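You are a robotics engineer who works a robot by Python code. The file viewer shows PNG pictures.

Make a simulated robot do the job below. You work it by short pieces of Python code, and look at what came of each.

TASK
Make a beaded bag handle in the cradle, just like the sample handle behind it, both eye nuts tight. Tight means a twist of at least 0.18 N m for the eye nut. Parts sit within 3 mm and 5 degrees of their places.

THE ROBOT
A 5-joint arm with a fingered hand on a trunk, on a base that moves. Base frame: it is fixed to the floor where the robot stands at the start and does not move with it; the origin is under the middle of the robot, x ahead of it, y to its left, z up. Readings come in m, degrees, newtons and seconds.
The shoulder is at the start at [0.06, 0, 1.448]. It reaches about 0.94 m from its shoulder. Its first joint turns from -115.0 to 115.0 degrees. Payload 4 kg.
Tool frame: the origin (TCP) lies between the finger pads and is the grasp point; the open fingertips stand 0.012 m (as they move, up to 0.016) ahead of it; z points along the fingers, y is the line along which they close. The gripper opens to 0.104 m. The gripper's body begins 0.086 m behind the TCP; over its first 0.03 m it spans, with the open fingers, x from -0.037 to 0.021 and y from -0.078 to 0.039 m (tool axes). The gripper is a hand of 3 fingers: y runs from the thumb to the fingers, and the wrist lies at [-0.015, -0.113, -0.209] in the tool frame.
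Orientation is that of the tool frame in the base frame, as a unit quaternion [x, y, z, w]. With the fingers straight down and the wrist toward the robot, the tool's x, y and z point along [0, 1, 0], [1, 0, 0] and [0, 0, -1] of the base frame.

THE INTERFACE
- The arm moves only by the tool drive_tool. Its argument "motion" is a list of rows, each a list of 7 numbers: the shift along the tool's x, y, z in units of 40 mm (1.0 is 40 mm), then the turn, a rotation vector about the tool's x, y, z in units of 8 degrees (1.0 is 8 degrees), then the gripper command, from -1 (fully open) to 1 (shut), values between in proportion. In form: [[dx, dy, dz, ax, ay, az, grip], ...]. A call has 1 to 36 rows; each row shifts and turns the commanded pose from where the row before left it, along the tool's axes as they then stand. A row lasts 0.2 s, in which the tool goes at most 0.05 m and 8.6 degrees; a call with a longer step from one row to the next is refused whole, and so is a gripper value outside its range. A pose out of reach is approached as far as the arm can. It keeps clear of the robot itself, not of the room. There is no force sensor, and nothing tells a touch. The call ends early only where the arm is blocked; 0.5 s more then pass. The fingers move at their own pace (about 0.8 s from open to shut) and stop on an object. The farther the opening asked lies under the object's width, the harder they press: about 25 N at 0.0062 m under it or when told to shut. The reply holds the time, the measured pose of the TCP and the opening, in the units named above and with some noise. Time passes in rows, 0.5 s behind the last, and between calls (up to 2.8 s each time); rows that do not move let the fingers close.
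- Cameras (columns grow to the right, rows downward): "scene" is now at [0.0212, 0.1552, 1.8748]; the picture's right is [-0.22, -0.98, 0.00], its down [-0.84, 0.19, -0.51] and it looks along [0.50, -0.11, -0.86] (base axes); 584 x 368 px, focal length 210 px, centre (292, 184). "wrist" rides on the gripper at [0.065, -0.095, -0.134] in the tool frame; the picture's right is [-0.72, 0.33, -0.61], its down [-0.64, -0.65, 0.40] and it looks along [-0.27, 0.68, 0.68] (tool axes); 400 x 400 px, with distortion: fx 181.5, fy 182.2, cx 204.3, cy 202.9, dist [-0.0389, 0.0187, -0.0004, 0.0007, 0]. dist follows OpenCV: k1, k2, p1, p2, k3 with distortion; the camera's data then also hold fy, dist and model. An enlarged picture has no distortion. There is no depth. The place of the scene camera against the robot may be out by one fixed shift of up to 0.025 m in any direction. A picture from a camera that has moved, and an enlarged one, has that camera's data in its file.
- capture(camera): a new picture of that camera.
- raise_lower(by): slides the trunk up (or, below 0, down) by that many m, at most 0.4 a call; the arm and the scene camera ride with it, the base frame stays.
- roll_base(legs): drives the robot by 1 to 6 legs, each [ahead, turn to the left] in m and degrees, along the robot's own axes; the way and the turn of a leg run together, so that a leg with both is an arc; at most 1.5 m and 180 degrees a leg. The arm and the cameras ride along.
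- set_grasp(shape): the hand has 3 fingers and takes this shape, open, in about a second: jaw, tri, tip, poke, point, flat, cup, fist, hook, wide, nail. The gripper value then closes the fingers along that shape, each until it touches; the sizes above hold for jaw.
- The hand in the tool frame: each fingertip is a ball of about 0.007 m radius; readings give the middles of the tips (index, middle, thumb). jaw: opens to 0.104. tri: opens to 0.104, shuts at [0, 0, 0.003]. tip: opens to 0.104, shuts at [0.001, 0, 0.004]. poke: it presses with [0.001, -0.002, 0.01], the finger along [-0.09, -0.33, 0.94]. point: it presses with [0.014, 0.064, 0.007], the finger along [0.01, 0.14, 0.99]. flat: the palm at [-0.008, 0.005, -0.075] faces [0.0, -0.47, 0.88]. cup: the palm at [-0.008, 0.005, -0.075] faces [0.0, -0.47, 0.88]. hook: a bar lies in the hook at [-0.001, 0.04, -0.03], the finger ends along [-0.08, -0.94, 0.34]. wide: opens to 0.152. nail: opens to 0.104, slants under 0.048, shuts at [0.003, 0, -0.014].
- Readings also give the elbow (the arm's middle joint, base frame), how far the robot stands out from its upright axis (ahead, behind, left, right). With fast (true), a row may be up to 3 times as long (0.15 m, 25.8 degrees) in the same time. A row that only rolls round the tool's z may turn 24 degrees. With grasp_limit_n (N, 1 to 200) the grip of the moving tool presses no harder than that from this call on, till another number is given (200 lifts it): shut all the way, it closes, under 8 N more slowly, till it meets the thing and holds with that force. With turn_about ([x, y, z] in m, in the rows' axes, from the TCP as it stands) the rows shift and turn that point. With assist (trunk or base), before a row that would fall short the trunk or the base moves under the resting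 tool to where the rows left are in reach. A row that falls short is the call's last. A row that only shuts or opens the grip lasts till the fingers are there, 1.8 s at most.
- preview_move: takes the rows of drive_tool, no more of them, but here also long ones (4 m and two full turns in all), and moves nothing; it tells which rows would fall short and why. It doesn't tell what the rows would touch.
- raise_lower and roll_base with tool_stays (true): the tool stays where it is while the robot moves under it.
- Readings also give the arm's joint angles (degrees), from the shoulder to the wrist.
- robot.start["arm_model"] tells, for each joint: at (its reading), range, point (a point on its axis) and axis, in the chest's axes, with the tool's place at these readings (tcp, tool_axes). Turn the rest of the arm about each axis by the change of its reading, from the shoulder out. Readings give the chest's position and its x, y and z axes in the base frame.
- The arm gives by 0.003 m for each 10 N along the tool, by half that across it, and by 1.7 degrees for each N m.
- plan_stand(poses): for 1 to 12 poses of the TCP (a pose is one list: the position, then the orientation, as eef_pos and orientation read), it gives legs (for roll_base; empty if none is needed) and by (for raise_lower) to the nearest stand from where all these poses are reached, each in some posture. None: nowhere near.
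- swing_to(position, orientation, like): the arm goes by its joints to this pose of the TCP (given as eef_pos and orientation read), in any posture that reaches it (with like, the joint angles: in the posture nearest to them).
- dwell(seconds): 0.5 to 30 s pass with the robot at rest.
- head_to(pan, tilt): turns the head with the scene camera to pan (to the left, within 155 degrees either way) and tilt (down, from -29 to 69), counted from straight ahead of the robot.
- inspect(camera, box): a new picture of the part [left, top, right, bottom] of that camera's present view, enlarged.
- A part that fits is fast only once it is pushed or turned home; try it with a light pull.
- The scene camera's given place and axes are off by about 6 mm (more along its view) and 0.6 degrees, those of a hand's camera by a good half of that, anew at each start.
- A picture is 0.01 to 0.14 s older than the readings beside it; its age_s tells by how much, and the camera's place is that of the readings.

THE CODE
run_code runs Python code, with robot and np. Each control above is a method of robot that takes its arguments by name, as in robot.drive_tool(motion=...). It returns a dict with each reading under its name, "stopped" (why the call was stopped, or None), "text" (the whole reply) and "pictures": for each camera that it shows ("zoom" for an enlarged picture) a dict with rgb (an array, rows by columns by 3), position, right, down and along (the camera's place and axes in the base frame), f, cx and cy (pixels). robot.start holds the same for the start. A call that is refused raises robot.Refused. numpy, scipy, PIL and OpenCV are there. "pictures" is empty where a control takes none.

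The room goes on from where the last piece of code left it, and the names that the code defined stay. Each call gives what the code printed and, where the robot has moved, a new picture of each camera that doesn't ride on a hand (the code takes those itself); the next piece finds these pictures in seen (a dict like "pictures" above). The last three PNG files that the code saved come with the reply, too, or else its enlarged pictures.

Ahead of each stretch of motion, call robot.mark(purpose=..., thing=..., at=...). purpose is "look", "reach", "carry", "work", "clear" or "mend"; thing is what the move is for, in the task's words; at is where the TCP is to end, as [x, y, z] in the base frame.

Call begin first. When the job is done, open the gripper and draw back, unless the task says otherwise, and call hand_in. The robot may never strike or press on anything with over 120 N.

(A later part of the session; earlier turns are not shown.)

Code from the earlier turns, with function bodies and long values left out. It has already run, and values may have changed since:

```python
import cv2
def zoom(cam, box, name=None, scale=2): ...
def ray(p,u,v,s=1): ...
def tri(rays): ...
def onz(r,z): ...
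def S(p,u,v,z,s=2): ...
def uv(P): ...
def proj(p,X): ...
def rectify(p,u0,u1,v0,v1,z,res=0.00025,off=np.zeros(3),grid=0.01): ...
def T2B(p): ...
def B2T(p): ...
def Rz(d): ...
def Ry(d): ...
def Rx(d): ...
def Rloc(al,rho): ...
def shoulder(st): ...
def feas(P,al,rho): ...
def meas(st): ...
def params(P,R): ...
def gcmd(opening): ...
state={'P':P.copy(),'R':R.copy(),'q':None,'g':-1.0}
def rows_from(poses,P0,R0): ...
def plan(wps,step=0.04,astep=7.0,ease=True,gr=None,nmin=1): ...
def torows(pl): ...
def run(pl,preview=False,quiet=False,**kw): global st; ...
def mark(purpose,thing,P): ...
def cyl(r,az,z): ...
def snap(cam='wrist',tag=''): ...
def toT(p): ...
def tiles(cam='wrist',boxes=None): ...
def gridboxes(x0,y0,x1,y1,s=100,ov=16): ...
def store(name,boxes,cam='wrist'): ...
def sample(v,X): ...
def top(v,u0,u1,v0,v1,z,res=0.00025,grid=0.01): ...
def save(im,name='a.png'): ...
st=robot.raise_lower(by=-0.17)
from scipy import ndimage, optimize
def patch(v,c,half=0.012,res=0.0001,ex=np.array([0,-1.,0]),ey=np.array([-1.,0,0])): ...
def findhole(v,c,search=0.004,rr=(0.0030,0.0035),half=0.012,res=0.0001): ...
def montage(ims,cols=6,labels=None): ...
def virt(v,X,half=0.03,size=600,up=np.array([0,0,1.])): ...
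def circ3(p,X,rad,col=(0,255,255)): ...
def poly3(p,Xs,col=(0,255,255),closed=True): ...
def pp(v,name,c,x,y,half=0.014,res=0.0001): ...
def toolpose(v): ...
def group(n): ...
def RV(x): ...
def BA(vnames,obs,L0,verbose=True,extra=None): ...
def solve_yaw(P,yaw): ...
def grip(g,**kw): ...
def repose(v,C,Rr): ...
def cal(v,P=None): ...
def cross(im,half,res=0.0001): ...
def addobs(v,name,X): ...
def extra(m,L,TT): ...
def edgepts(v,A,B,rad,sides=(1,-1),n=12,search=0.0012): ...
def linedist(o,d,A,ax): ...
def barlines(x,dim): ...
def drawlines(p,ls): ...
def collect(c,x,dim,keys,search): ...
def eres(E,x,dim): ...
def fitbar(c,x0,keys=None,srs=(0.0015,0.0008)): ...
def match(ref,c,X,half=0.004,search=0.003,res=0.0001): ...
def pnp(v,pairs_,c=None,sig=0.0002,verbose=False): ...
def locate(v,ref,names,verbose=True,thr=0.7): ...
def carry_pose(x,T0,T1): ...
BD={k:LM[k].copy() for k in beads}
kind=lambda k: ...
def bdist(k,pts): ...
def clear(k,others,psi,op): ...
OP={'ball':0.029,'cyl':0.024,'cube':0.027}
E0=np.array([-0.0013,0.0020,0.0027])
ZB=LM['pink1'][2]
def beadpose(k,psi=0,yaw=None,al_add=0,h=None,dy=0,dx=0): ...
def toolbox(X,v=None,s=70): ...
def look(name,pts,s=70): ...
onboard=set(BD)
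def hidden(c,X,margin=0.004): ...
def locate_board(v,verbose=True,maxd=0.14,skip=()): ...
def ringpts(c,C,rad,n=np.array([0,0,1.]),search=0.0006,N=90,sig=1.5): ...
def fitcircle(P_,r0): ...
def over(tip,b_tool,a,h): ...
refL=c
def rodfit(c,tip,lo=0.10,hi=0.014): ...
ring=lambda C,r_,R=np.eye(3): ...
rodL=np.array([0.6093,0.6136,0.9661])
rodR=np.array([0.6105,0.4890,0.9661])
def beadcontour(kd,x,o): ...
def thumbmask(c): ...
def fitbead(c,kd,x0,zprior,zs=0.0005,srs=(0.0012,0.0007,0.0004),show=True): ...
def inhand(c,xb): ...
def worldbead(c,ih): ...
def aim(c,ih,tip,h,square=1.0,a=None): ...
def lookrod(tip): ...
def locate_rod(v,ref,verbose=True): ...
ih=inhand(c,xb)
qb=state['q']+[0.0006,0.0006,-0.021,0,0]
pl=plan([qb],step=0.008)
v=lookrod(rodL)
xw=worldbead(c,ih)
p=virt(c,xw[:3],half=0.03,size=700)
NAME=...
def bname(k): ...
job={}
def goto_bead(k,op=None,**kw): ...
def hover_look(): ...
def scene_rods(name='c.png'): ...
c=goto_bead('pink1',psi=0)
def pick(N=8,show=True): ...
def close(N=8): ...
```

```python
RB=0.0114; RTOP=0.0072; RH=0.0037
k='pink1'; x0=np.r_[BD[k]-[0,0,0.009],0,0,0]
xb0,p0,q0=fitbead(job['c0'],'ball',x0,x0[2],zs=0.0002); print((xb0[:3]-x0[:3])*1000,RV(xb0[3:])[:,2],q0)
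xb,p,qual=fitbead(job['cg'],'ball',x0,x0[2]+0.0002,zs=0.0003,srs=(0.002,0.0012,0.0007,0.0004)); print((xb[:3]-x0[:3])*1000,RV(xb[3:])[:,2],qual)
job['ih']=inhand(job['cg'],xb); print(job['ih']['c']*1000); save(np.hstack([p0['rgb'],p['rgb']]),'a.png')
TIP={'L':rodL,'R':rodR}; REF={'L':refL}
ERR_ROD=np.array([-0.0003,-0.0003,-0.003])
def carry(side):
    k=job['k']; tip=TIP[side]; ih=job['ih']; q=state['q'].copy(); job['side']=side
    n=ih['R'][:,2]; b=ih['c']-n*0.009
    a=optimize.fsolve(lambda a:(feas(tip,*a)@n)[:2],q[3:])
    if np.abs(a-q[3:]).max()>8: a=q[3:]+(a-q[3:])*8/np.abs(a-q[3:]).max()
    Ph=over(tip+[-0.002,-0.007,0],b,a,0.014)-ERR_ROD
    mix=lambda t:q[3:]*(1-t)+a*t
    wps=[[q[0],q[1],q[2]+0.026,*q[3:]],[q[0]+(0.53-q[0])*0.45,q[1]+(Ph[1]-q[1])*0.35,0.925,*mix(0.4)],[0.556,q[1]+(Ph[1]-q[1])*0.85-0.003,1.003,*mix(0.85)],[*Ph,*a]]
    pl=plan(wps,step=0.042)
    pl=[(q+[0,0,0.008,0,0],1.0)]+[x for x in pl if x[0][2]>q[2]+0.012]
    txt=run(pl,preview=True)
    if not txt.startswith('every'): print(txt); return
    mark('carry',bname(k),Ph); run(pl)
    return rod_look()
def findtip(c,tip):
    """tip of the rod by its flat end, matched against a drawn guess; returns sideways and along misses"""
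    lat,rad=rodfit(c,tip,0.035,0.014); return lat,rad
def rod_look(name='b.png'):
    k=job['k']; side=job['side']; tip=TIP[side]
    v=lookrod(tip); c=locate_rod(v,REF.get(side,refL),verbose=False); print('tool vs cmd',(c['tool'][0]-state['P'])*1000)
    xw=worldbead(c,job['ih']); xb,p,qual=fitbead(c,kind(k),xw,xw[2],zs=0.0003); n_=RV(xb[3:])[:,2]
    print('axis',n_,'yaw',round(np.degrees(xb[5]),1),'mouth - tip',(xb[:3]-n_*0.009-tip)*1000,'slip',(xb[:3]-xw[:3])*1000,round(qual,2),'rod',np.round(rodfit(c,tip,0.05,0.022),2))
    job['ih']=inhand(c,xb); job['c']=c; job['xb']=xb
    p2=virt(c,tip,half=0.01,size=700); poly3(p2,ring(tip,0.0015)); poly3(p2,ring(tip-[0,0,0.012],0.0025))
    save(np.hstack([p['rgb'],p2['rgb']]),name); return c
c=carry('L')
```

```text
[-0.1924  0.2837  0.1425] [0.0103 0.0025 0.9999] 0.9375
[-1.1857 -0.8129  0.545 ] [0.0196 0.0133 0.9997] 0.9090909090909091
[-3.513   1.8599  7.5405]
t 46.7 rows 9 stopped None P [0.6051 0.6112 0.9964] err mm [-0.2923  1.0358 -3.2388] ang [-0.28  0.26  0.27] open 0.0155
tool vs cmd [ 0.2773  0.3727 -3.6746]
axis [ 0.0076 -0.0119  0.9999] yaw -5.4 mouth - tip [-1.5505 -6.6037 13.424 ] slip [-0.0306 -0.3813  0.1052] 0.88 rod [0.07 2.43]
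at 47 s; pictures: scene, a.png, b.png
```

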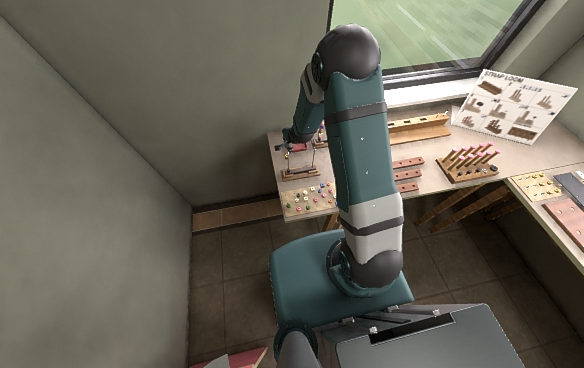

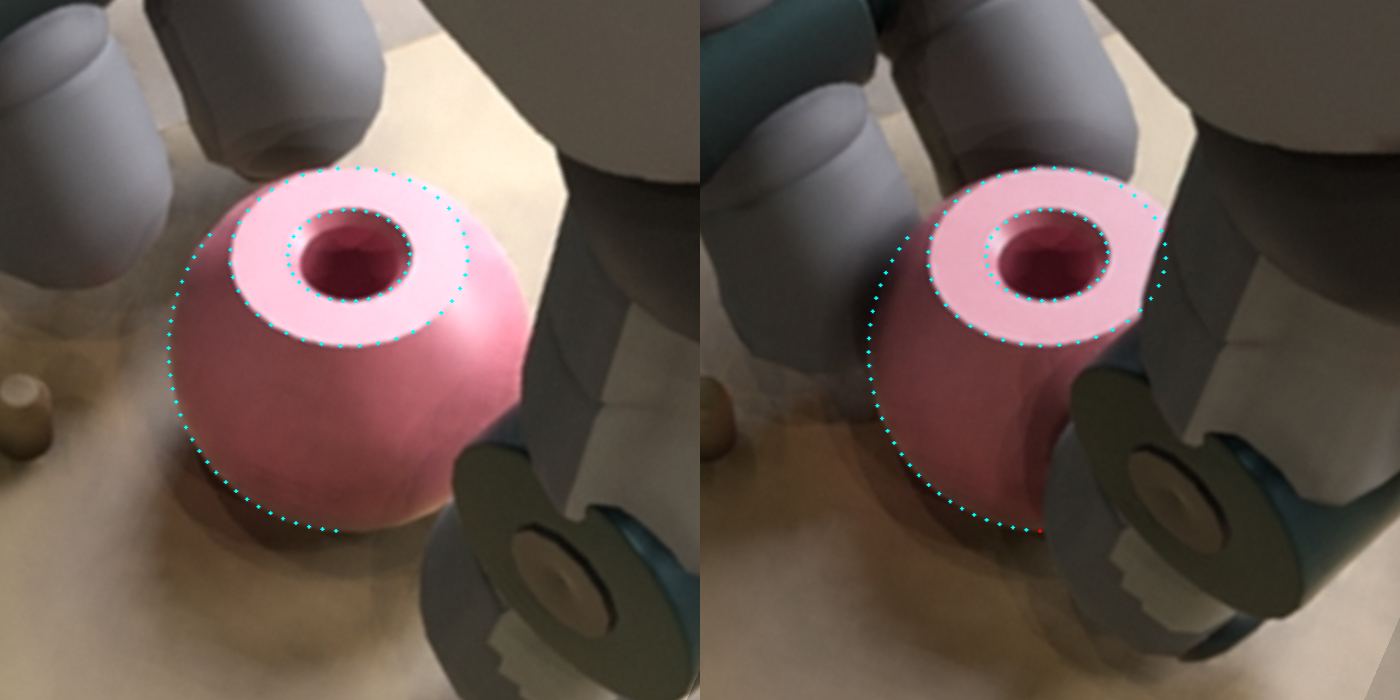

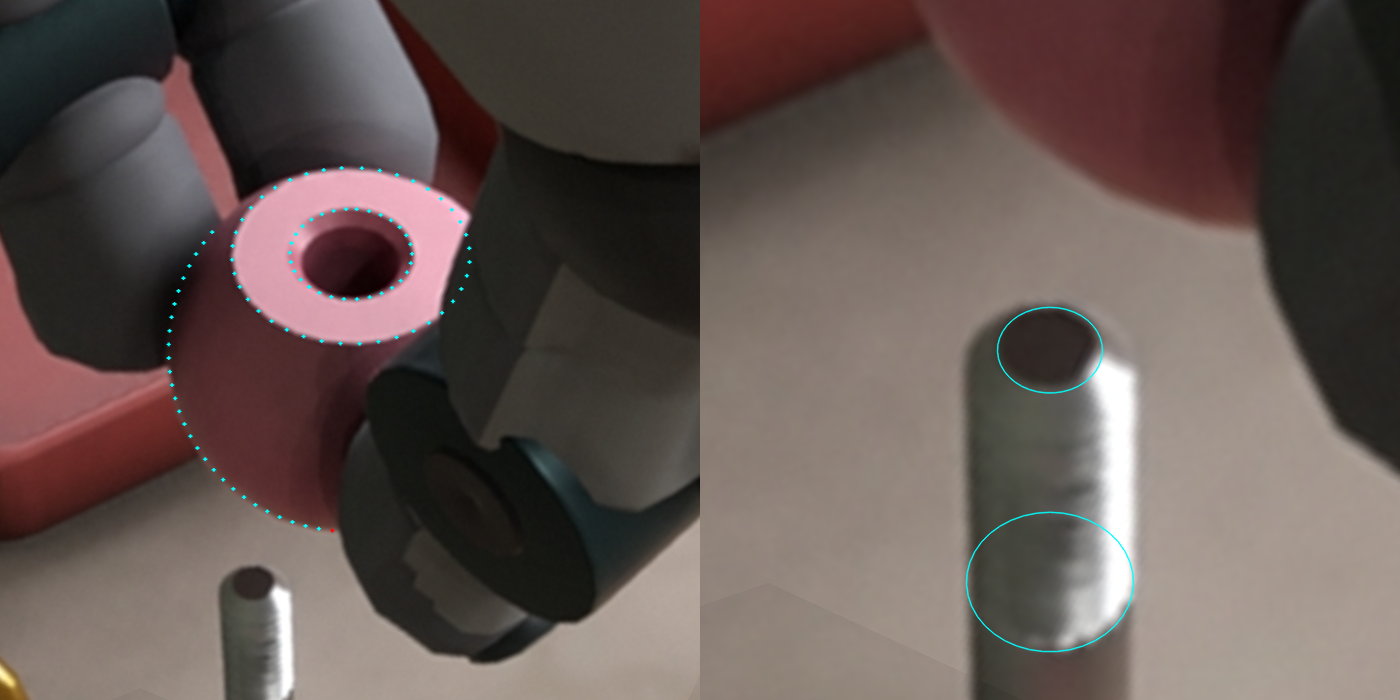

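```python
ERR_IN=np.array([-0.0003,-0.0006,-0.0030])
def aim2(ih,tip,h,a,dP,dR=np.eye(3)):
    n=ih['R'][:,2]; b=ih['c']-n*0.009; P=np.array(tip,float)
    for i in range(4): P=np.asarray(tip)+[0,0,h]-dR@feas(P,*a)@b-dP
    return np.r_[P,a]
def thread(depth=0.024):
    k=job['k']; side=job['side']; tip=TIP[side]; ih=job['ih']; c=job['c']; q=state['q'].copy()
    dR=c['tool'][1]@c['cmd'][1].T; n=ih['R'][:,2]
    a=optimize.fsolve(lambda a:(dR@feas(tip,*a)@n)[:2],q[3:]); tilt=np.degrees(np.arccos((c['tool'][1]@n)[2]))
    if tilt<1.5: a=q[3:]
    qa=aim2(ih,tip,0.004,a,ERR_IN,dR); qb=aim2(ih,tip,-0.005,a,ERR_IN,dR); qm=0.25*q+0.75*qa; qm[2]=0.45*q[2]+0.55*qa[2]
    mark('carry',bname(k),qb[:3]); run([(qm,1.0),(qa,1.0),(0.55*qa+0.45*qb,1.0),(qb,1.0)],quiet=True)
    v=lookrod(tip); c=locate_rod(v,REF.get(side,refL),verbose=False)
    xw=worldbead(c,ih); xb,p,qual=fitbead(c,kind(k),xw,xw[2],zs=0.0003); n_=RV(xb[3:])[:,2]
    e=(xb[:3]-n_*0.009-tip)*1000; slip=(xb[:3]-xw[:3])*1000; dn=np.degrees(np.arccos(min(1,n_@RV(xw[3:])[:,2])))
    print('in 5mm: tool vs cmd',(c['tool'][0]-state['P'])*1000,'mouth - tip',e,'slip',slip,'turned',round(dn,1),round(qual,2),'rod',np.round(rodfit(c,tip,0.06,0.035),2))
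    if np.linalg.norm(slip)>1.0 or dn>4 or qual<0.6 or e[2]>-3.5:
        save(p['rgb'],'b.png'); print('STOP: check'); return False
    qc=qb.copy(); qc[2]-=depth-0.005; qc[:2]-=np.clip(e[:2]/1000,-0.001,0.001)*0.8
    mark('carry',bname(k),qc[:3]); run(plan([qc],step=0.01),quiet=True)
    v=lookrod(tip); c=locate_rod(v,REF.get(side,refL),verbose=False); xw=worldbead(c,ih); job['c']=c
    p2=virt(c,xw[:3],half=0.022,size=700); poly3(p2,ring(tip,0.0015)); save(np.hstack([p['rgb'],p2['rgb']]),'b.png')
    print('on: mouth - tip',(xw[:3]-RV(xw[3:])[:,2]*0.009-tip)*1000); return True
thread()
```

```text
in 5mm: tool vs cmd [ 0.2064 -0.6745 -2.7515] mouth - tip [ 0.3778 -0.0411 -4.6165] slip [-0.132   0.0331  0.1338] turned 0.2 0.92 rod [0.14 2.42]
on: mouth - tip [  0.1167   0.2654 -24.2038]
at 49 s; pictures: scene, b.png
```

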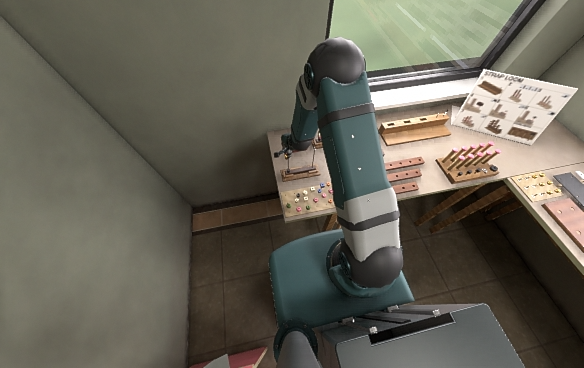

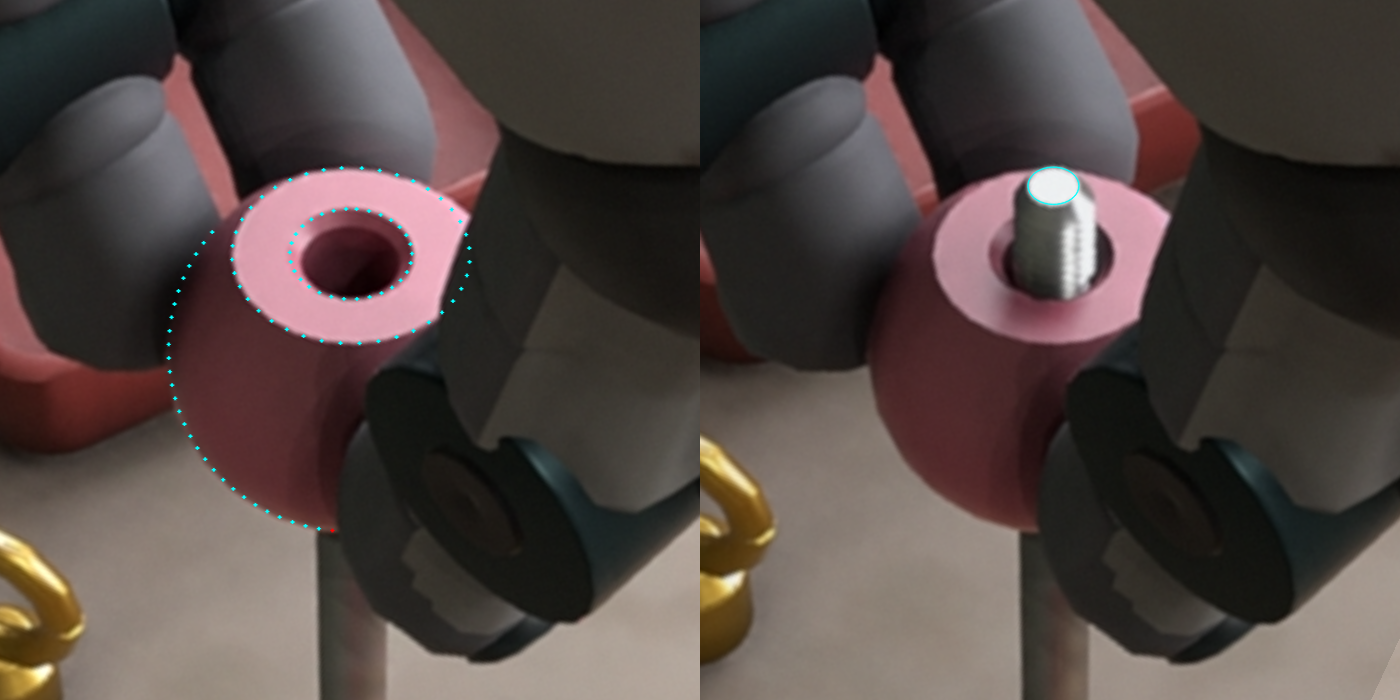

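```python
def bdist(k,pts):
    d=pts-np.r_[BD[k][:2],ZB-0.009]
    if kind(k)=='ball': return np.maximum(np.linalg.norm(d,axis=1)-0.0114,np.abs(d[:,2])-0.009)
    if kind(k)=='cyl': e=np.c_[np.linalg.norm(d[:,:2],axis=1)-0.0084,np.abs(d[:,2])-0.009]
    else: e=np.abs(d)-0.0089
    return np.linalg.norm(np.maximum(e,0),axis=1)+np.minimum(e.max(1),0)
def clear2(k,others,op,**kw):
    P,a=beadpose(k,**kw); R=feas(P,*a); P=P+R@E0; t=np.linspace(0,0.018,10)[:,None]; out=[]; own=[]
    for nm,x,sg,rad,sl in(('i',0.0063,1,0.0067,0.62),('m',-0.0107,1,0.0067,0.62),('t',0,-1,0.0077,0.72)):
        pts=np.array([x,sg*(op/2+0.007),0.0035])+t*np.array([0,sg*sl,-np.sqrt(1-sl*sl)])
        pts=P+pts@R.T; allp=np.concatenate([pts+[0,0,dz] for dz in np.arange(0,0.02,0.002)])
        out+=[(round((bdist(o,allp).min()-rad)*1000,1),nm,o) for o in others if o!=k]; own.append(round((bdist(k,allp).min()-rad)*1000,1))
    return min(out),[float(x) for x in own]
rem=set(onboard)
print('ccube1 now')
for kw in (dict(yaw=0.3),dict(yaw=0.3,h=0.0145),dict(yaw=0.3,h=0.0145,dy=-0.0015),dict(yaw=0.3,h=0.013,al_add=10,dy=-0.001),dict(yaw=-6,h=0.0145,dy=-0.001)):
    for op in (0.021,0.024): print(kw,op,clear2('ccube1',rem,op,**kw))
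def best(k,rem,opts,ops):
    for op in ops:
        print(' ',k,op,[(list(kw.values()),clear2(k,rem,op,**kw)) for kw in opts])
ps=[dict(psi=p_) for p_ in(-14,-7,0,7,14)]
rem-={'ccube1'}; best('green1',rem,[dict(psi=0)],[0.029]); rem-={'green1'}
best('orN',rem,ps[2:],[0.021]); best('orF',rem,ps[:3],[0.021])
```

```text
ccube1 now
{'yaw': 0.3} 0.021 ((np.float64(-2.7), 'm', 'creamball'), [2.1, 2.3, 0.6])
{'yaw': 0.3} 0.024 ((np.float64(-3.8), 'm', 'creamball'), [3.6, 3.8, 2.1])
{'yaw': 0.3, 'h': 0.0145} 0.021 ((np.float64(-1.5), 'm', 'creamball'), [2.1, 2.3, 0.6])
{'yaw': 0.3, 'h': 0.0145} 0.024 ((np.float64(-2.6), 'm', 'creamball'), [3.6, 3.8, 2.1])
{'yaw': 0.3, 'h': 0.0145, 'dy': -0.0015} 0.021 ((np.float64(-2.6), 'm', 'creamball'), [3.6, 3.8, -0.9])
{'yaw': 0.3, 'h': 0.0145, 'dy': -0.0015} 0.024 ((np.float64(-3.8), 'm', 'creamball'), [5.1, 5.3, 0.6])
{'yaw': 0.3, 'h': 0.013, 'al_add': 10, 'dy': -0.001} 0.021 ((np.float64(-0.8), 't', 'green2'), [2.8, 3.0, -0.6])
{'yaw': 0.3, 'h': 0.013, 'al_add': 10, 'dy': -0.001} 0.024 ((np.float64(-2.1), 't', 'green2'), [4.3, 4.5, 0.9])
{'yaw': -6, 'h': 0.0145, 'dy': -0.001} 0.021 ((np.float64(-0.9), 'm', 'creamball'), [3.9, 2.4, -0.7])
{'yaw': -6, 'h': 0.0145, 'dy': -0.001} 0.024 ((np.float64(-1.9), 'm', 'creamball'), [5.4, 3.9, 0.8])
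  green1 0.029 [([0], ((np.float64(18.9), 't', 'pink2'), [4.3, 4.5, 3.4]))]
  orN 0.021 [([0], ((np.float64(0.2), 'm', 'ccyl2'), [3.3, 3.5, 2.6])), ([7], ((np.float64(3.0), 'm', 'ccyl2'), [3.3, 3.5, 2.6])), ([14], ((np.float64(3.6), 'i', 'pink3'), [3.2, 3.4, 2.6]))]
  orF 0.021 [([-14], ((np.float64(4.9), 't', 'bcubeF'), [3.2, 3.4, 2.6])), ([-7], ((np.float64(4.3), 't', 'pink4'), [3.3, 3.5, 2.6])), ([0], ((np.float64(2.3), 't', 'pink4'), [3.3, 3.5, 2.6]))]
at 49 s; pictures: none, as the robot has not moved
```

```python
import itertools
def search(k,rem,grid,top_=4):
    keys=list(grid); res=[]
    for vals in itertools.product(*grid.values()):
        kw=dict(zip(keys,vals)); op=kw.pop('op'); cl,own=clear2(k,rem,op,**kw); res.append((min(cl[0],min(own)),op,kw,cl,own))
    res.sort(key=lambda x:-x[0])
    for r_ in res[:top_]: print(k,r_)
near=lambda k,rem:{j for j in rem if np.linalg.norm(BD[j]-BD[k])<0.07}
g=dict(yaw=[-6,-3,0.3],h=[0.013,0.0145],al_add=[0,6,12],dy=[0,0.001,0.002],op=[0.020,0.022])
search('ccube1',near('ccube1',onboard),g); search('ccube1',near('ccube1',onboard-{'green2'}),g)
search('green2',near('green2',onboard),dict(psi=[0],h=[0.0112],al_add=[0],dy=[0,0.001],op=[0.025,0.027]))
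search('bcubeF',near('bcubeF',onboard),dict(yaw=[0.3,5],h=[0.0125,0.014],dy=[-0.001,0],op=[0.022,0.024]))
search('bcubeN',near('bcubeN',onboard-{'ccyl2'}),dict(yaw=[0.3,-5],h=[0.0125],dy=[0],op=[0.024]))
search('ccyl2',near('ccyl2',onboard-{'orN'}),dict(psi=[-14,-7,0],h=[0.013],dy=[0],op=[0.021]))
search('black1',near('black1',onboard),dict(psi=[0,7,14],h=[0.013],dy=[0,-0.001],op=[0.021]))
search('pink3',near('pink3',onboard-{'orN'}),dict(psi=[-18,-12,-6],dy=[0,0.001],op=[0.026]))
search('pink4',near('pink4',onboard-{'orN','orF','ccyl2'}),dict(psi=[-6,0],dy=[0],op=[0.027]))
search('pink2',near('pink2',onboard),dict(psi=[-6,0],dy=[0,0.001],op=[0.027]))
```

```text
ccube1 (np.float64(0.9), 0.022, {'yaw': -6, 'h': 0.0145, 'al_add': 6, 'dy': 0.001}, (np.float64(0.9), 't', 'green2'), [2.3, 0.9, 1.7])
ccube1 (0.7, 0.022, {'yaw': -6, 'h': 0.0145, 'al_add': 6, 'dy': 0}, (np.float64(0.8), 'm', 'creamball'), [3.3, 1.9, 0.7])
ccube1 (np.float64(0.5), 0.022, {'yaw': -3, 'h': 0.0145, 'al_add': 6, 'dy': 0.001}, (np.float64(0.5), 't', 'green2'), [1.9, 1.3, 1.9])
ccube1 (0.5, 0.02, {'yaw': 0.3, 'h': 0.0145, 'al_add': 6, 'dy': 0.001}, (np.float64(0.9), 't', 'green2'), [0.5, 0.7, 1.0])
ccube1 (1.2, 0.022, {'yaw': 0.3, 'h': 0.0145, 'al_add': 12, 'dy': 0.001}, (np.float64(1.6), 'm', 'creamball'), [1.2, 1.4, 1.7])
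ccube1 (1.0, 0.022, {'yaw': -3, 'h': 0.013, 'al_add': 12, 'dy': 0.001}, (np.float64(1.4), 'm', 'creamball'), [1.6, 1.0, 1.6])
ccube1 (1.0, 0.022, {'yaw': -3, 'h': 0.0145, 'al_add': 12, 'dy': 0.001}, (np.float64(2.1), 'm', 'creamball'), [1.6, 1.0, 1.6])
ccube1 (np.float64(1.0), 0.022, {'yaw': 0.3, 'h': 0.013, 'al_add': 12, 'dy': 0.001}, (np.float64(1.0), 'm', 'creamball'), [1.2, 1.4, 1.7])
green2 (2.5, 0.027, {'psi': 0, 'h': 0.0112, 'al_add': 0, 'dy': 0.001}, (np.float64(3.0), 'i', 'ccube1'), [2.5, 2.6, 3.4])
green2 (np.float64(2.2), 0.027, {'psi': 0, 'h': 0.0112, 'al_add': 0, 'dy': 0}, (np.float64(2.2), 'i', 'ccube1'), [3.4, 3.5, 2.4])
green2 (1.6, 0.025, {'psi': 0, 'h': 0.0112, 'al_add': 0, 'dy': 0.001}, (np.float64(3.8), 'i', 'ccube1'), [1.6, 1.7, 2.4])
green2 (1.4, 0.025, {'psi': 0, 'h': 0.0112, 'al_add': 0, 'dy': 0}, (np.float64(3.0), 'i', 'ccube1'), [2.5, 2.6, 1.4])
bcubeF (2.2, 0.024, {'yaw': 5, 'h': 0.0125, 'dy': 0}, (np.float64(4.9), 't', 'bcyl'), [2.9, 4.4, 2.2])
bcubeF (2.2, 0.024, {'yaw': 5, 'h': 0.014, 'dy': 0}, (np.float64(5.1), 't', 'bcyl'), [2.9, 4.4, 2.2])
bcubeF (2.1, 0.024, {'yaw': 0.3, 'h': 0.0125, 'dy': 0}, (np.float64(3.2), 't', 'bcyl'), [3.6, 3.8, 2.1])
bcubeF (2.1, 0.024, {'yaw': 0.3, 'h': 0.014, 'dy': 0}, (np.float64(3.5), 't', 'bcyl'), [3.6, 3.8, 2.1])
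bcubeN (2.1, 0.024, {'yaw': 0.3, 'h': 0.0125, 'dy': 0}, (np.float64(4.6), 'i', 'orN'), [3.6, 3.8, 2.1])
bcubeN (1.9, 0.024, {'yaw': -5, 'h': 0.0125, 'dy': 0}, (np.float64(7.7), 'i', 'orN'), [4.3, 3.1, 1.9])
ccyl2 (2.6, 0.021, {'psi': -14, 'h': 0.013, 'dy': 0}, (np.float64(3.4), 't', 'bcubeN'), [3.2, 3.4, 2.6])
ccyl2 (np.float64(1.0), 0.021, {'psi': -7, 'h': 0.013, 'dy': 0}, (np.float64(1.0), 't', 'bcubeN'), [3.3, 3.5, 2.6])
ccyl2 (np.float64(-1.3), 0.021, {'psi': 0, 'h': 0.013, 'dy': 0}, (np.float64(-1.3), 't', 'bcubeN'), [3.3, 3.5, 2.6])
black1 (2.6, 0.021, {'psi': 14, 'h': 0.013, 'dy': 0}, (np.float64(2.8), 't', 'ccyl1'), [3.2, 3.4, 2.6])
black1 (1.6, 0.021, {'psi': 14, 'h': 0.013, 'dy': -0.001}, (np.float64(2.7), 't', 'ccyl1'), [4.1, 4.3, 1.6])
black1 (np.float64(0.3), 0.021, {'psi': 7, 'h': 0.013, 'dy': 0}, (np.float64(0.3), 't', 'ccyl1'), [3.3, 3.5, 2.6])
black1 (np.float64(0.3), 0.021, {'psi': 7, 'h': 0.013, 'dy': -0.001}, (np.float64(0.3), 't', 'ccyl1'), [4.2, 4.3, 1.6])
pink3 (np.float64(1.9), 0.026, {'psi': -12, 'dy': 0.001}, (np.float64(1.9), 'i', 'bcyl'), [2.2, 2.1, 2.9])
pink3 (np.float64(1.8), 0.026, {'psi': -12, 'dy': 0}, (np.float64(1.8), 'i', 'bcyl'), [3.1, 3.0, 1.9])
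pink3 (np.float64(1.7), 0.026, {'psi': -18, 'dy': 0.001}, (np.float64(1.7), 'm', 'pink4'), [2.2, 2.0, 2.9])
pink3 (np.float64(1.3), 0.026, {'psi': -18, 'dy': 0}, (np.float64(1.3), 'm', 'pink4'), [3.1, 2.9, 2.0])
pink4 (2.4, 0.027, {'psi': -6, 'dy': 0}, (np.float64(9.8), 't', 'pink3'), [3.5, 3.5, 2.4])
pink4 (2.4, 0.027, {'psi': 0, 'dy': 0}, (np.float64(12.0), 't', 'pink3'), [3.4, 3.5, 2.4])
pink2 (2.5, 0.027, {'psi': -6, 'dy': 0.001}, (np.float64(4.6), 'm', 'ccyl1'), [2.5, 2.6, 3.4])
pink2 (2.5, 0.027, {'psi': 0, 'dy': 0.001}, (np.float64(3.1), 'm', 'ccyl1'), [2.5, 2.6, 3.4])
pink2 (2.4, 0.027, {'psi': -6, 'dy': 0}, (np.float64(3.9), 'm', 'ccyl1'), [3.4, 3.5, 2.4])
pink2 (np.float64(2.3), 0.027, {'psi': 0, 'dy': 0}, (np.float64(2.3), 'm', 'ccyl1'), [3.4, 3.5, 2.4])
at 49 s; pictures: none, as the robot has not moved
```

```python
c=goto_bead('ccube2',op=0.025,yaw=0.3)
scene_rods()
if c is not None and pick():
    c=carry('L')
```

```text
t 51.9 rows 9 stopped None P [0.4929 0.5185 0.8226] err mm [ 0.2261 -0.3641 -2.6132] ang [-0.03  0.17  0.03] open 0.0258
['black1', 'ccube1', 'ccyl1', 'ccyl2', 'cracked', 'creamball', 'gcube', 'green2', 'orN', 'pink2', 'pink3', 'pink4']
pnp [-1.2538 -0.1869 -0.044 ] [ 0.0159  0.0319 -0.0323] res [0.44 0.21 0.21 0.24 0.17 0.25 0.51 0.04 0.32 0.32 0.13 0.03]
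tool vs cmd [-0.5529 -0.7126 -2.8273] [[0.0064, 0.0195, 0.0033], [-0.01, 0.0189, 0.0045], [0.0001, -0.0201, 0.0026]]
tool vs target [-0.49    0.3802  1.1348]
before: moved [ 0.271  -0.4749 -0.2005] axis [ 0.0071 -0.0089  0.9999] 0.99
held: moved [-0.4743 -0.5677 -0.2112] axis [ 0.0195 -0.0124  0.9997] yaw -4.1 in tool [-3.5377  1.6985 11.2337] 0.96 open 0.016 [[0.0052, 0.0137, 0.004], [-0.0111, 0.0132, 0.0039], [0.0006, -0.0168, 0.0033]]
t 56.4 rows 9 stopped None P [0.6039 0.6104 1.001 ] err mm [-0.8838 -0.5444 -1.9184] ang [-0.01  0.54 -0.13] open 0.0149
tool vs cmd [-0.712  -1.0333 -2.2686]
axis [0.003  0.0029 1.    ] yaw 8.9 mouth - tip [-1.5536 -8.0391 14.5435] slip [ 0.9888 -0.2859 -0.159 ] 0.89 rod [0.04 2.44]
at 56 s; pictures: scene, c.png, a.png, b.png
```

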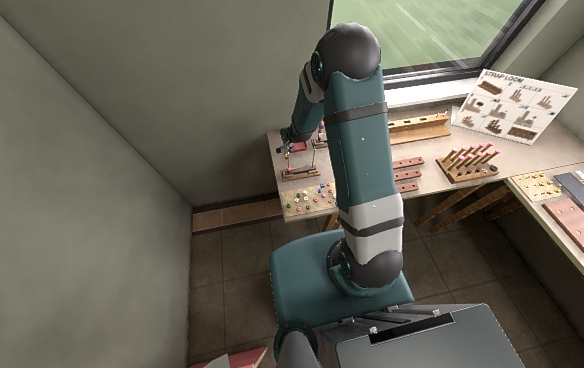

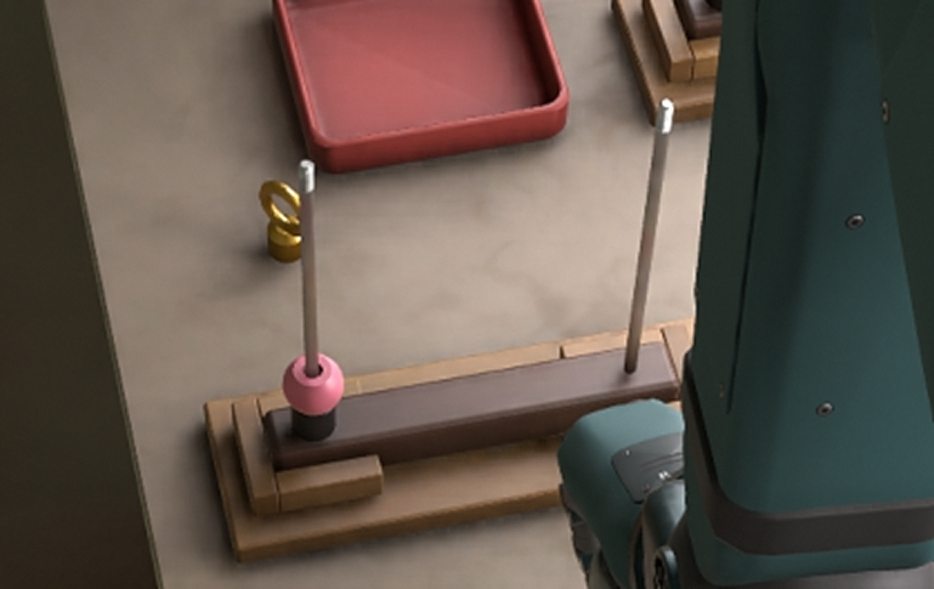

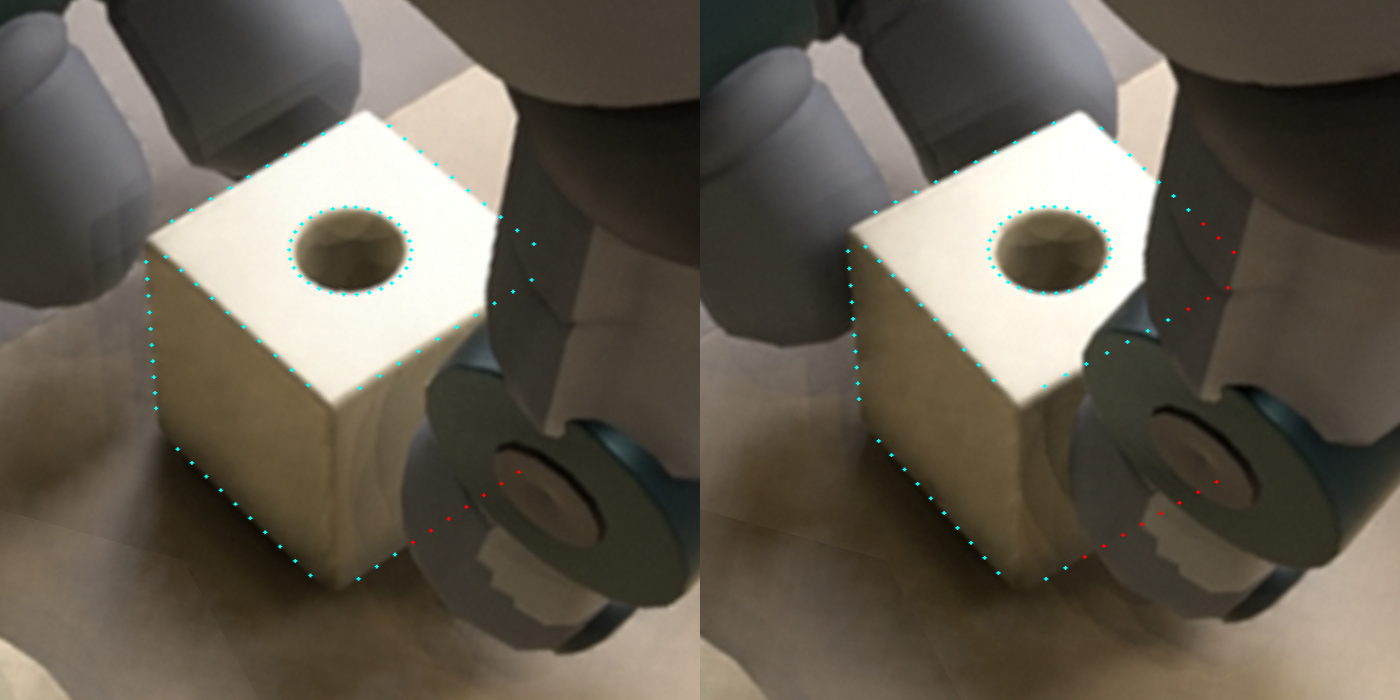

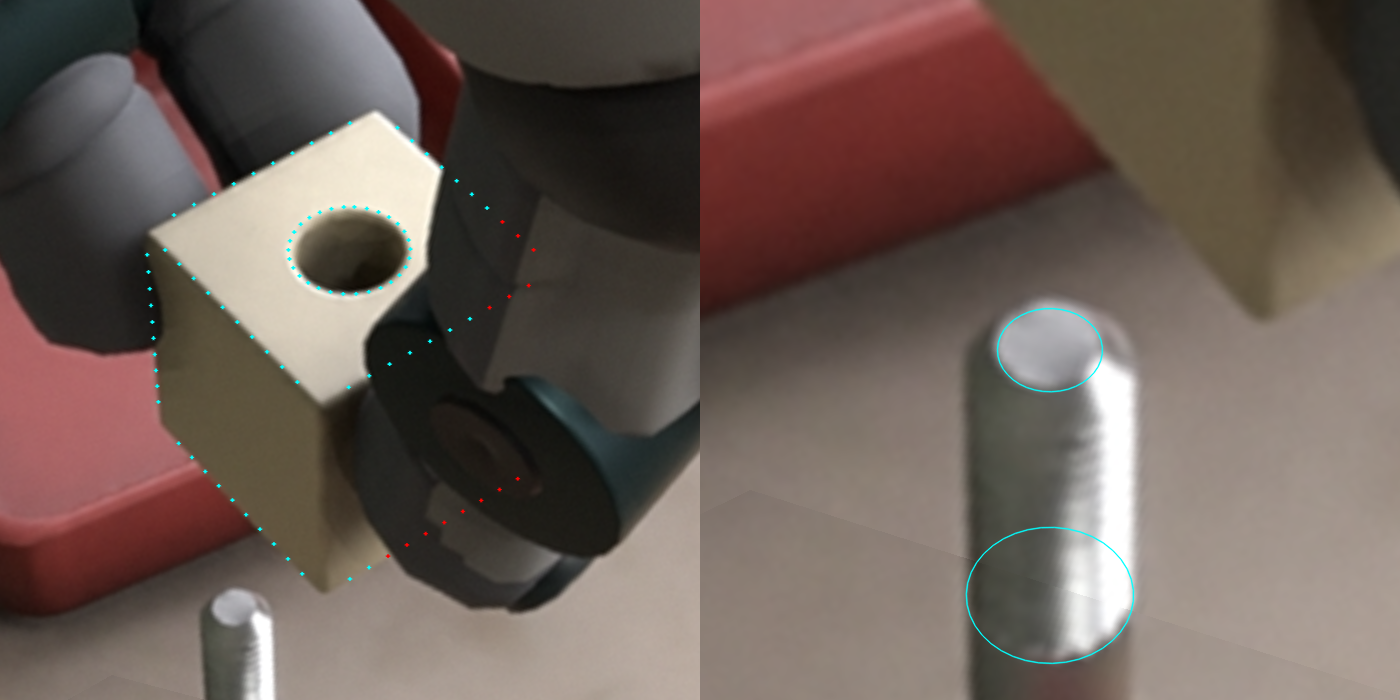

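```python
def yawof(R): return np.degrees(np.arctan2(R[1,0],R[0,0]))
def twist(target=0.6,extra_down=0.003):
    k=job['k']; tip=TIP[job['side']]; c=job['c']; ih=job['ih']; q=state['q'].copy()
    d=target-yawof(c['tool'][1]@ih['R']); print('twist by',round(d,1))
    if abs(d)<2: return
    Rc=state['R']; y=Rc[:,1]; ya=np.degrees(np.arctan2(y[1],y[0]))+d
    C=state['P']+Rc@(ih['c']-ih['R'][:,2]*-0.002)-[0,0,extra_down]; cc_=ih['c']+ih['R'][:,2]*0.002
    def pose(a):
        P=C.copy()
        for i in range(4): P=C-feas(P,*a)@cc_
        return P
    def f(a):
        yy=feas(pose(a),*a)[:,1]; return [(yy[2]-y[2])*57.3,np.degrees(np.arctan2(yy[1],yy[0]))-ya]
    a=optimize.fsolve(f,q[3:]); n=max(2,int(np.ceil(abs(d)/4))); pl=[]
    for t in np.arange(1,n+1)/n:
        aa=q[3:]*(1-t)+a*t; pl.append((np.r_[pose(aa)+[0,0,extra_down*(1-t)],aa],1.0))
    mark('work',bname(k),pl[-1][0][:3]); run(pl,quiet=True)
    v=lookrod(tip); c=locate_rod(v,REF.get(job['side'],refL),verbose=False); xw=worldbead(c,ih)
    x0=np.r_[xw[:3],xw[3:5]*0.4,xw[5]]; xb,p,qual=fitbead(c,'cube',x0,xw[2],zs=0.0004,srs=(0.0015,0.001,0.0006,0.0004))
    print('cube yaw',round(yawof(RV(xb[3:])),1),'axis',RV(xb[3:])[:,2],'centre - tip',(xb[:3]-tip)*1000,round(qual,2),'rod',np.round(rodfit(c,tip,0.085,0.055),2)); job['c']=c; job['ih']=inhand(c,xb)
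    save(p['rgb'],'a.png')
if thread(): twist()
```

```text
in 5mm: tool vs cmd [ 0.3381 -0.7194 -2.806 ] mouth - tip [ 0.6321  0.1212 -4.7582] slip [0.0594 0.4227 0.024 ] turned 1.7 0.93 rod [0.04 2.44]
on: mouth - tip [ -0.0775  -0.0363 -23.6097]
twist by -9.0
cube yaw 1.5 axis [ 0.0298 -0.0629  0.9976] centre - tip [ -0.6496  -0.3372 -17.4437] 0.96 rod [0.42 2.42]
at 59 s; pictures: scene, b.png, a.png
```

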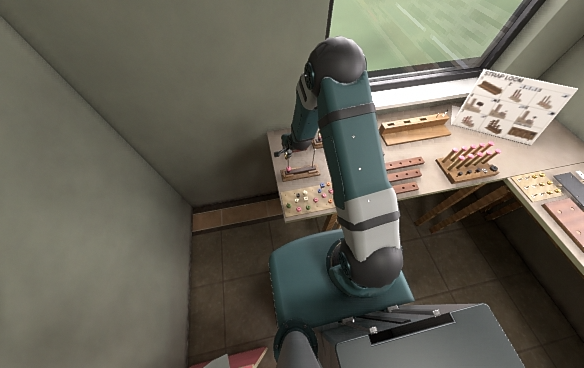

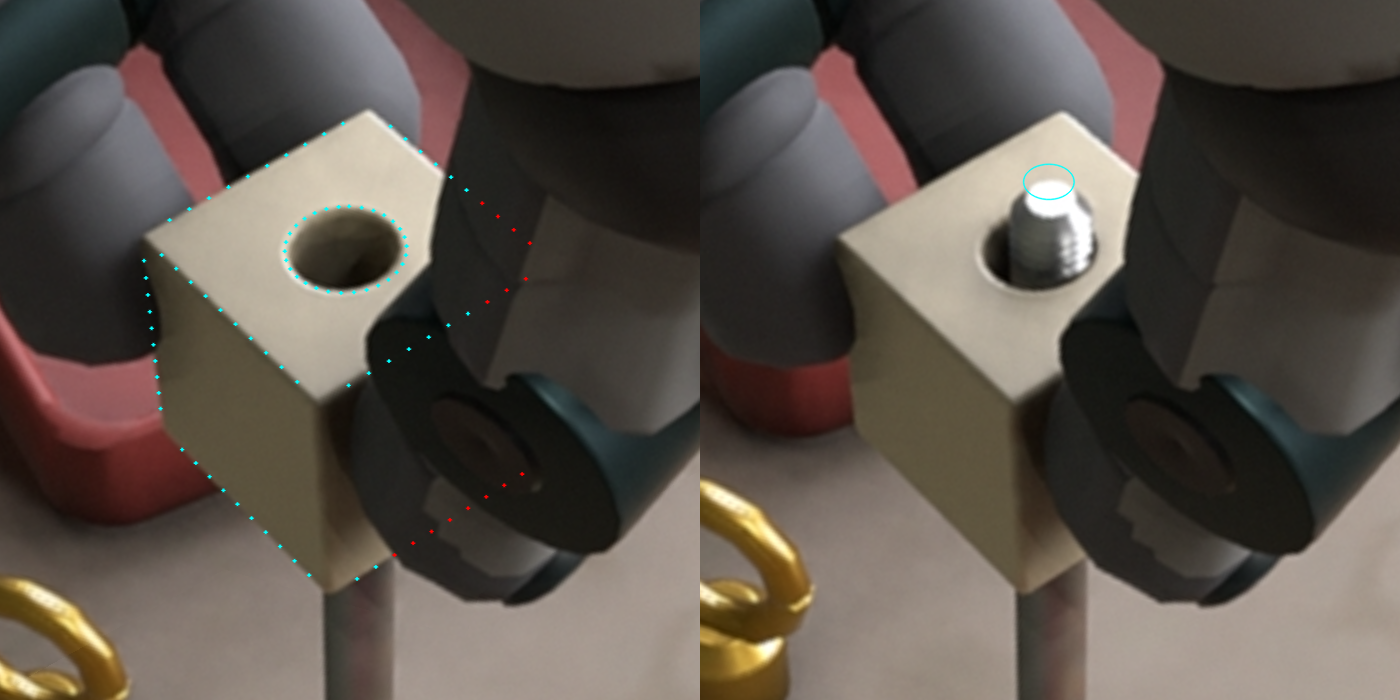

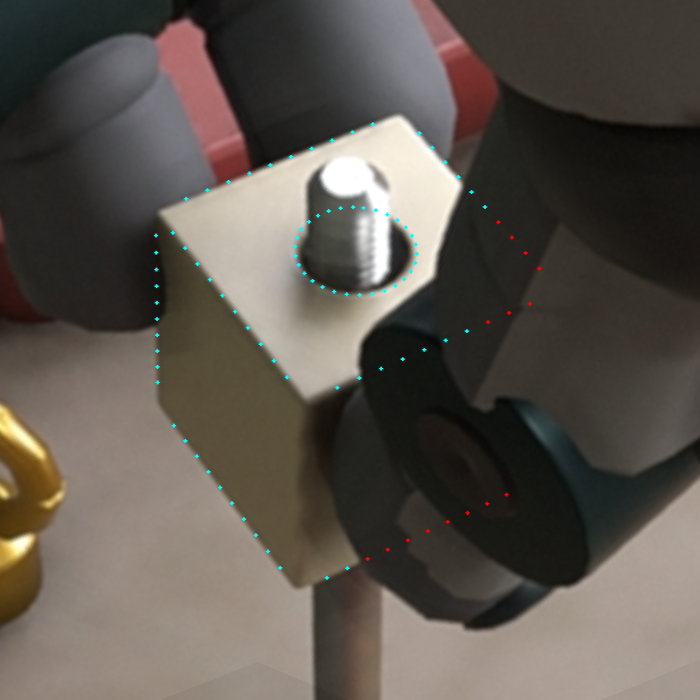

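```python
c=goto_bead('green2',op=0.027,psi=0,dy=0.0008)
scene_rods()
if c is not None and pick():
    c=carry('L')
```

```text
t 62.6 rows 9 stopped None P [0.4007 0.5636 0.8223] err mm [ 0.3841  0.5704 -1.9106] ang [-0.16 -0.04  0.23] open 0.0271
['black1', 'ccyl1', 'green1', 'green2', 'pink2']
pnp [-0.6658 -0.5814  0.6091] [-0.0121  0.0017  0.0049] res [0.06 0.09 0.04 0.16 0.11]
tool vs cmd [-0.1753  0.1557 -1.5777] [[0.0053, 0.0212, 0.0035], [-0.012, 0.0201, 0.0046], [0.0005, -0.0209, 0.0025]]
tool vs target [-1.0415 -0.4552  0.4855]
before: moved [ 0.1129 -0.1235  0.1901] axis [0.0129 0.0027 0.9999] 0.91
held: moved [-1.4748 -0.4672  1.0072] axis [ 0.0042 -0.0154  0.9999] yaw 0.3 in tool [-3.4944  3.2303  8.0177] 0.86 open 0.017 [[0.0058, 0.0141, 0.0037], [-0.0108, 0.0134, 0.0039], [0.0007, -0.0161, 0.0023]]
t 67.6 rows 10 stopped None P [0.6036 0.6101 0.998 ] err mm [-0.3577 -0.0124 -2.0401] ang [0.06 0.17 0.01] open 0.0151
tool vs cmd [ 0.9306  0.2121 -1.7684]
axis [0.084  0.0618 0.9945] yaw 6.9 mouth - tip [-2.9994 -7.9873 15.0795] slip [-1.4613 -0.9532 -0.1911] 0.77 rod [-0.09  2.43]
at 68 s; pictures: scene, c.png, a.png, b.png
```

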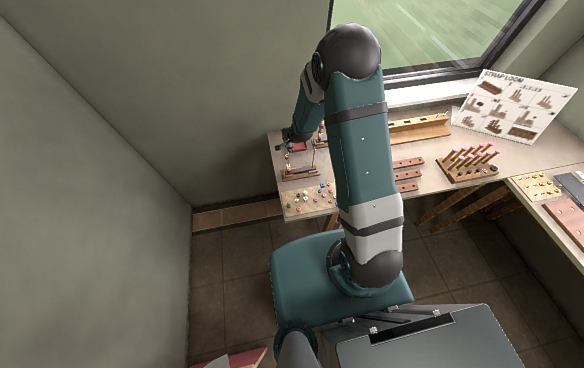

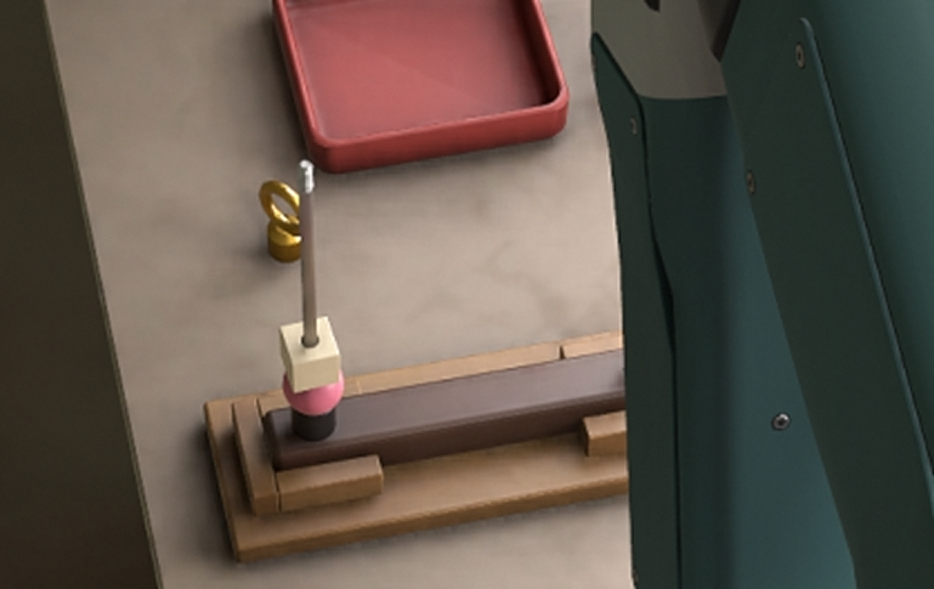

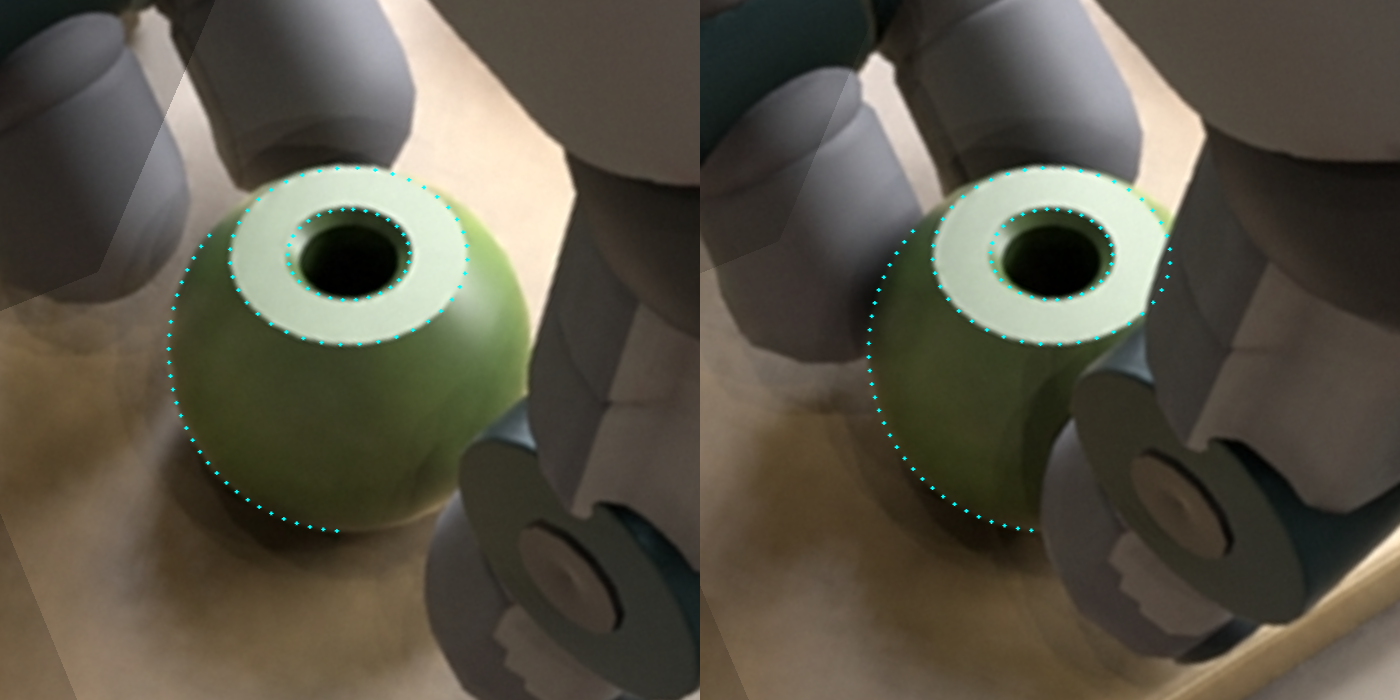

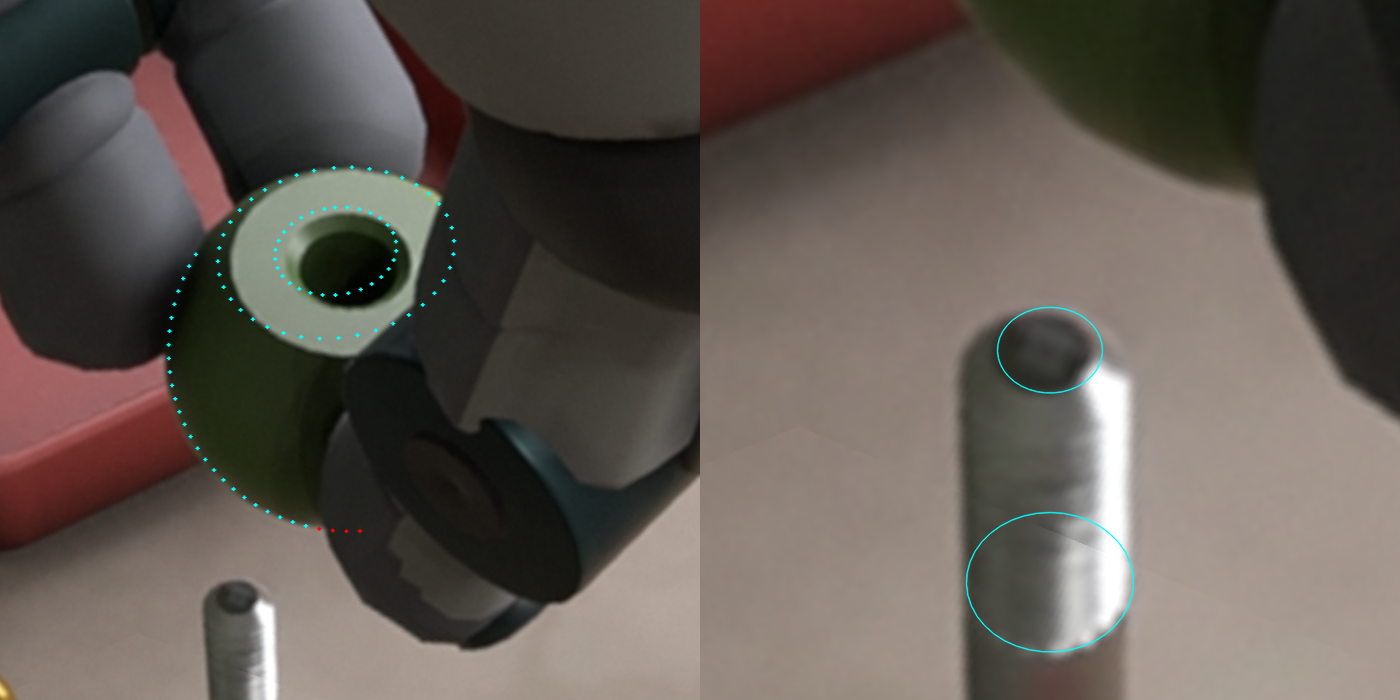

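```python
def fitbead_ms(c,kd,xw,zs=0.0003):
    best_=None; n=RV(xw[3:])[:,2]; T=xw[:3]+n*0.009
    Yh=findhole(c,T,search=0.0035,rr=(0.0033,0.0037),half=0.009)[0]
    o=c['base']['position']; s_=np.cross(T-o,[0,0,1.]); s_/=np.linalg.norm(s_); f_=np.cross([0,0,1.],s_)
    starts=[np.r_[xw[:3]+(Yh-T),xw[3:]],xw]+[np.r_[xw[:3]+(Yh-T)+a*s_+b*f_,xw[3:]] for a,b in((0.0007,0),(-0.0007,0),(0,0.0008),(0,-0.0008))]
    for x0 in starts:
        r_=fitbead(c,kd,x0,xw[2],zs=zs,srs=(0.001,0.0006,0.0004)); sc=edge_score(c,kd,r_[0])
        if best_ is None or sc>best_[0]: best_=(sc,r_)
    return best_[1]
def edge_score(c,kd,x):
    o=c['base']['position']; pts,tan,lab=beadcontour(kd,x,o); d=pts-o; d/=np.linalg.norm(d,axis=1)[:,None]; nn=np.cross(d,tan); nn/=np.linalg.norm(nn,axis=1)[:,None]
    col=np.log(sample(c,pts[:,None]+nn[:,None]*np.array([-0.00025,0.00025])[None,:,None]).astype(float)+15)
    return np.sqrt(np.linalg.norm(col[:,0]-col[:,1],axis=1)).mean()
def rod_look(name='b.png',v=None):
    k=job['k']; side=job['side']; tip=TIP[side]
    v=lookrod(tip); c=locate_rod(v,REF.get(side,refL),verbose=False); print('tool vs cmd',(c['tool'][0]-state['P'])*1000)
    xw=worldbead(c,job['ih']); xb,p,qual=fitbead_ms(c,kind(k),xw); n_=RV(xb[3:])[:,2]
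    print('axis',n_,'yaw',round(np.degrees(xb[5]),1),'mouth - tip',(xb[:3]-n_*0.009-tip)*1000,'slip',(xb[:3]-xw[:3])*1000,round(qual,2),'rod',np.round(rodfit(c,tip,0.05,0.022),2))
    job['ih']=inhand(c,xb); job['c']=c; job['xb']=xb; job['qual']=qual; print('in tool',job['ih']['c']*1000)
    p2=virt(c,tip,half=0.01,size=700); poly3(p2,ring(tip,0.0015)); poly3(p2,ring(tip-[0,0,0.012],0.0025))
    save(np.hstack([p['rgb'],p2['rgb']]),name); return c
job['ih']['R']=job['cg']['tool'][1].T@np.eye(3)
c=rod_look()
```

```text
tool vs cmd [ 0.9313  0.2157 -1.7705]
axis [-0.0417  0.0327  0.9986] yaw 6.6 mouth - tip [-1.8579 -7.7169 15.0763] slip [0.0093 0.005  0.0353] 0.9 rod [-0.1   2.42]
in tool [-4.267  1.679  8.186]
at 68 s; pictures: b.png
```

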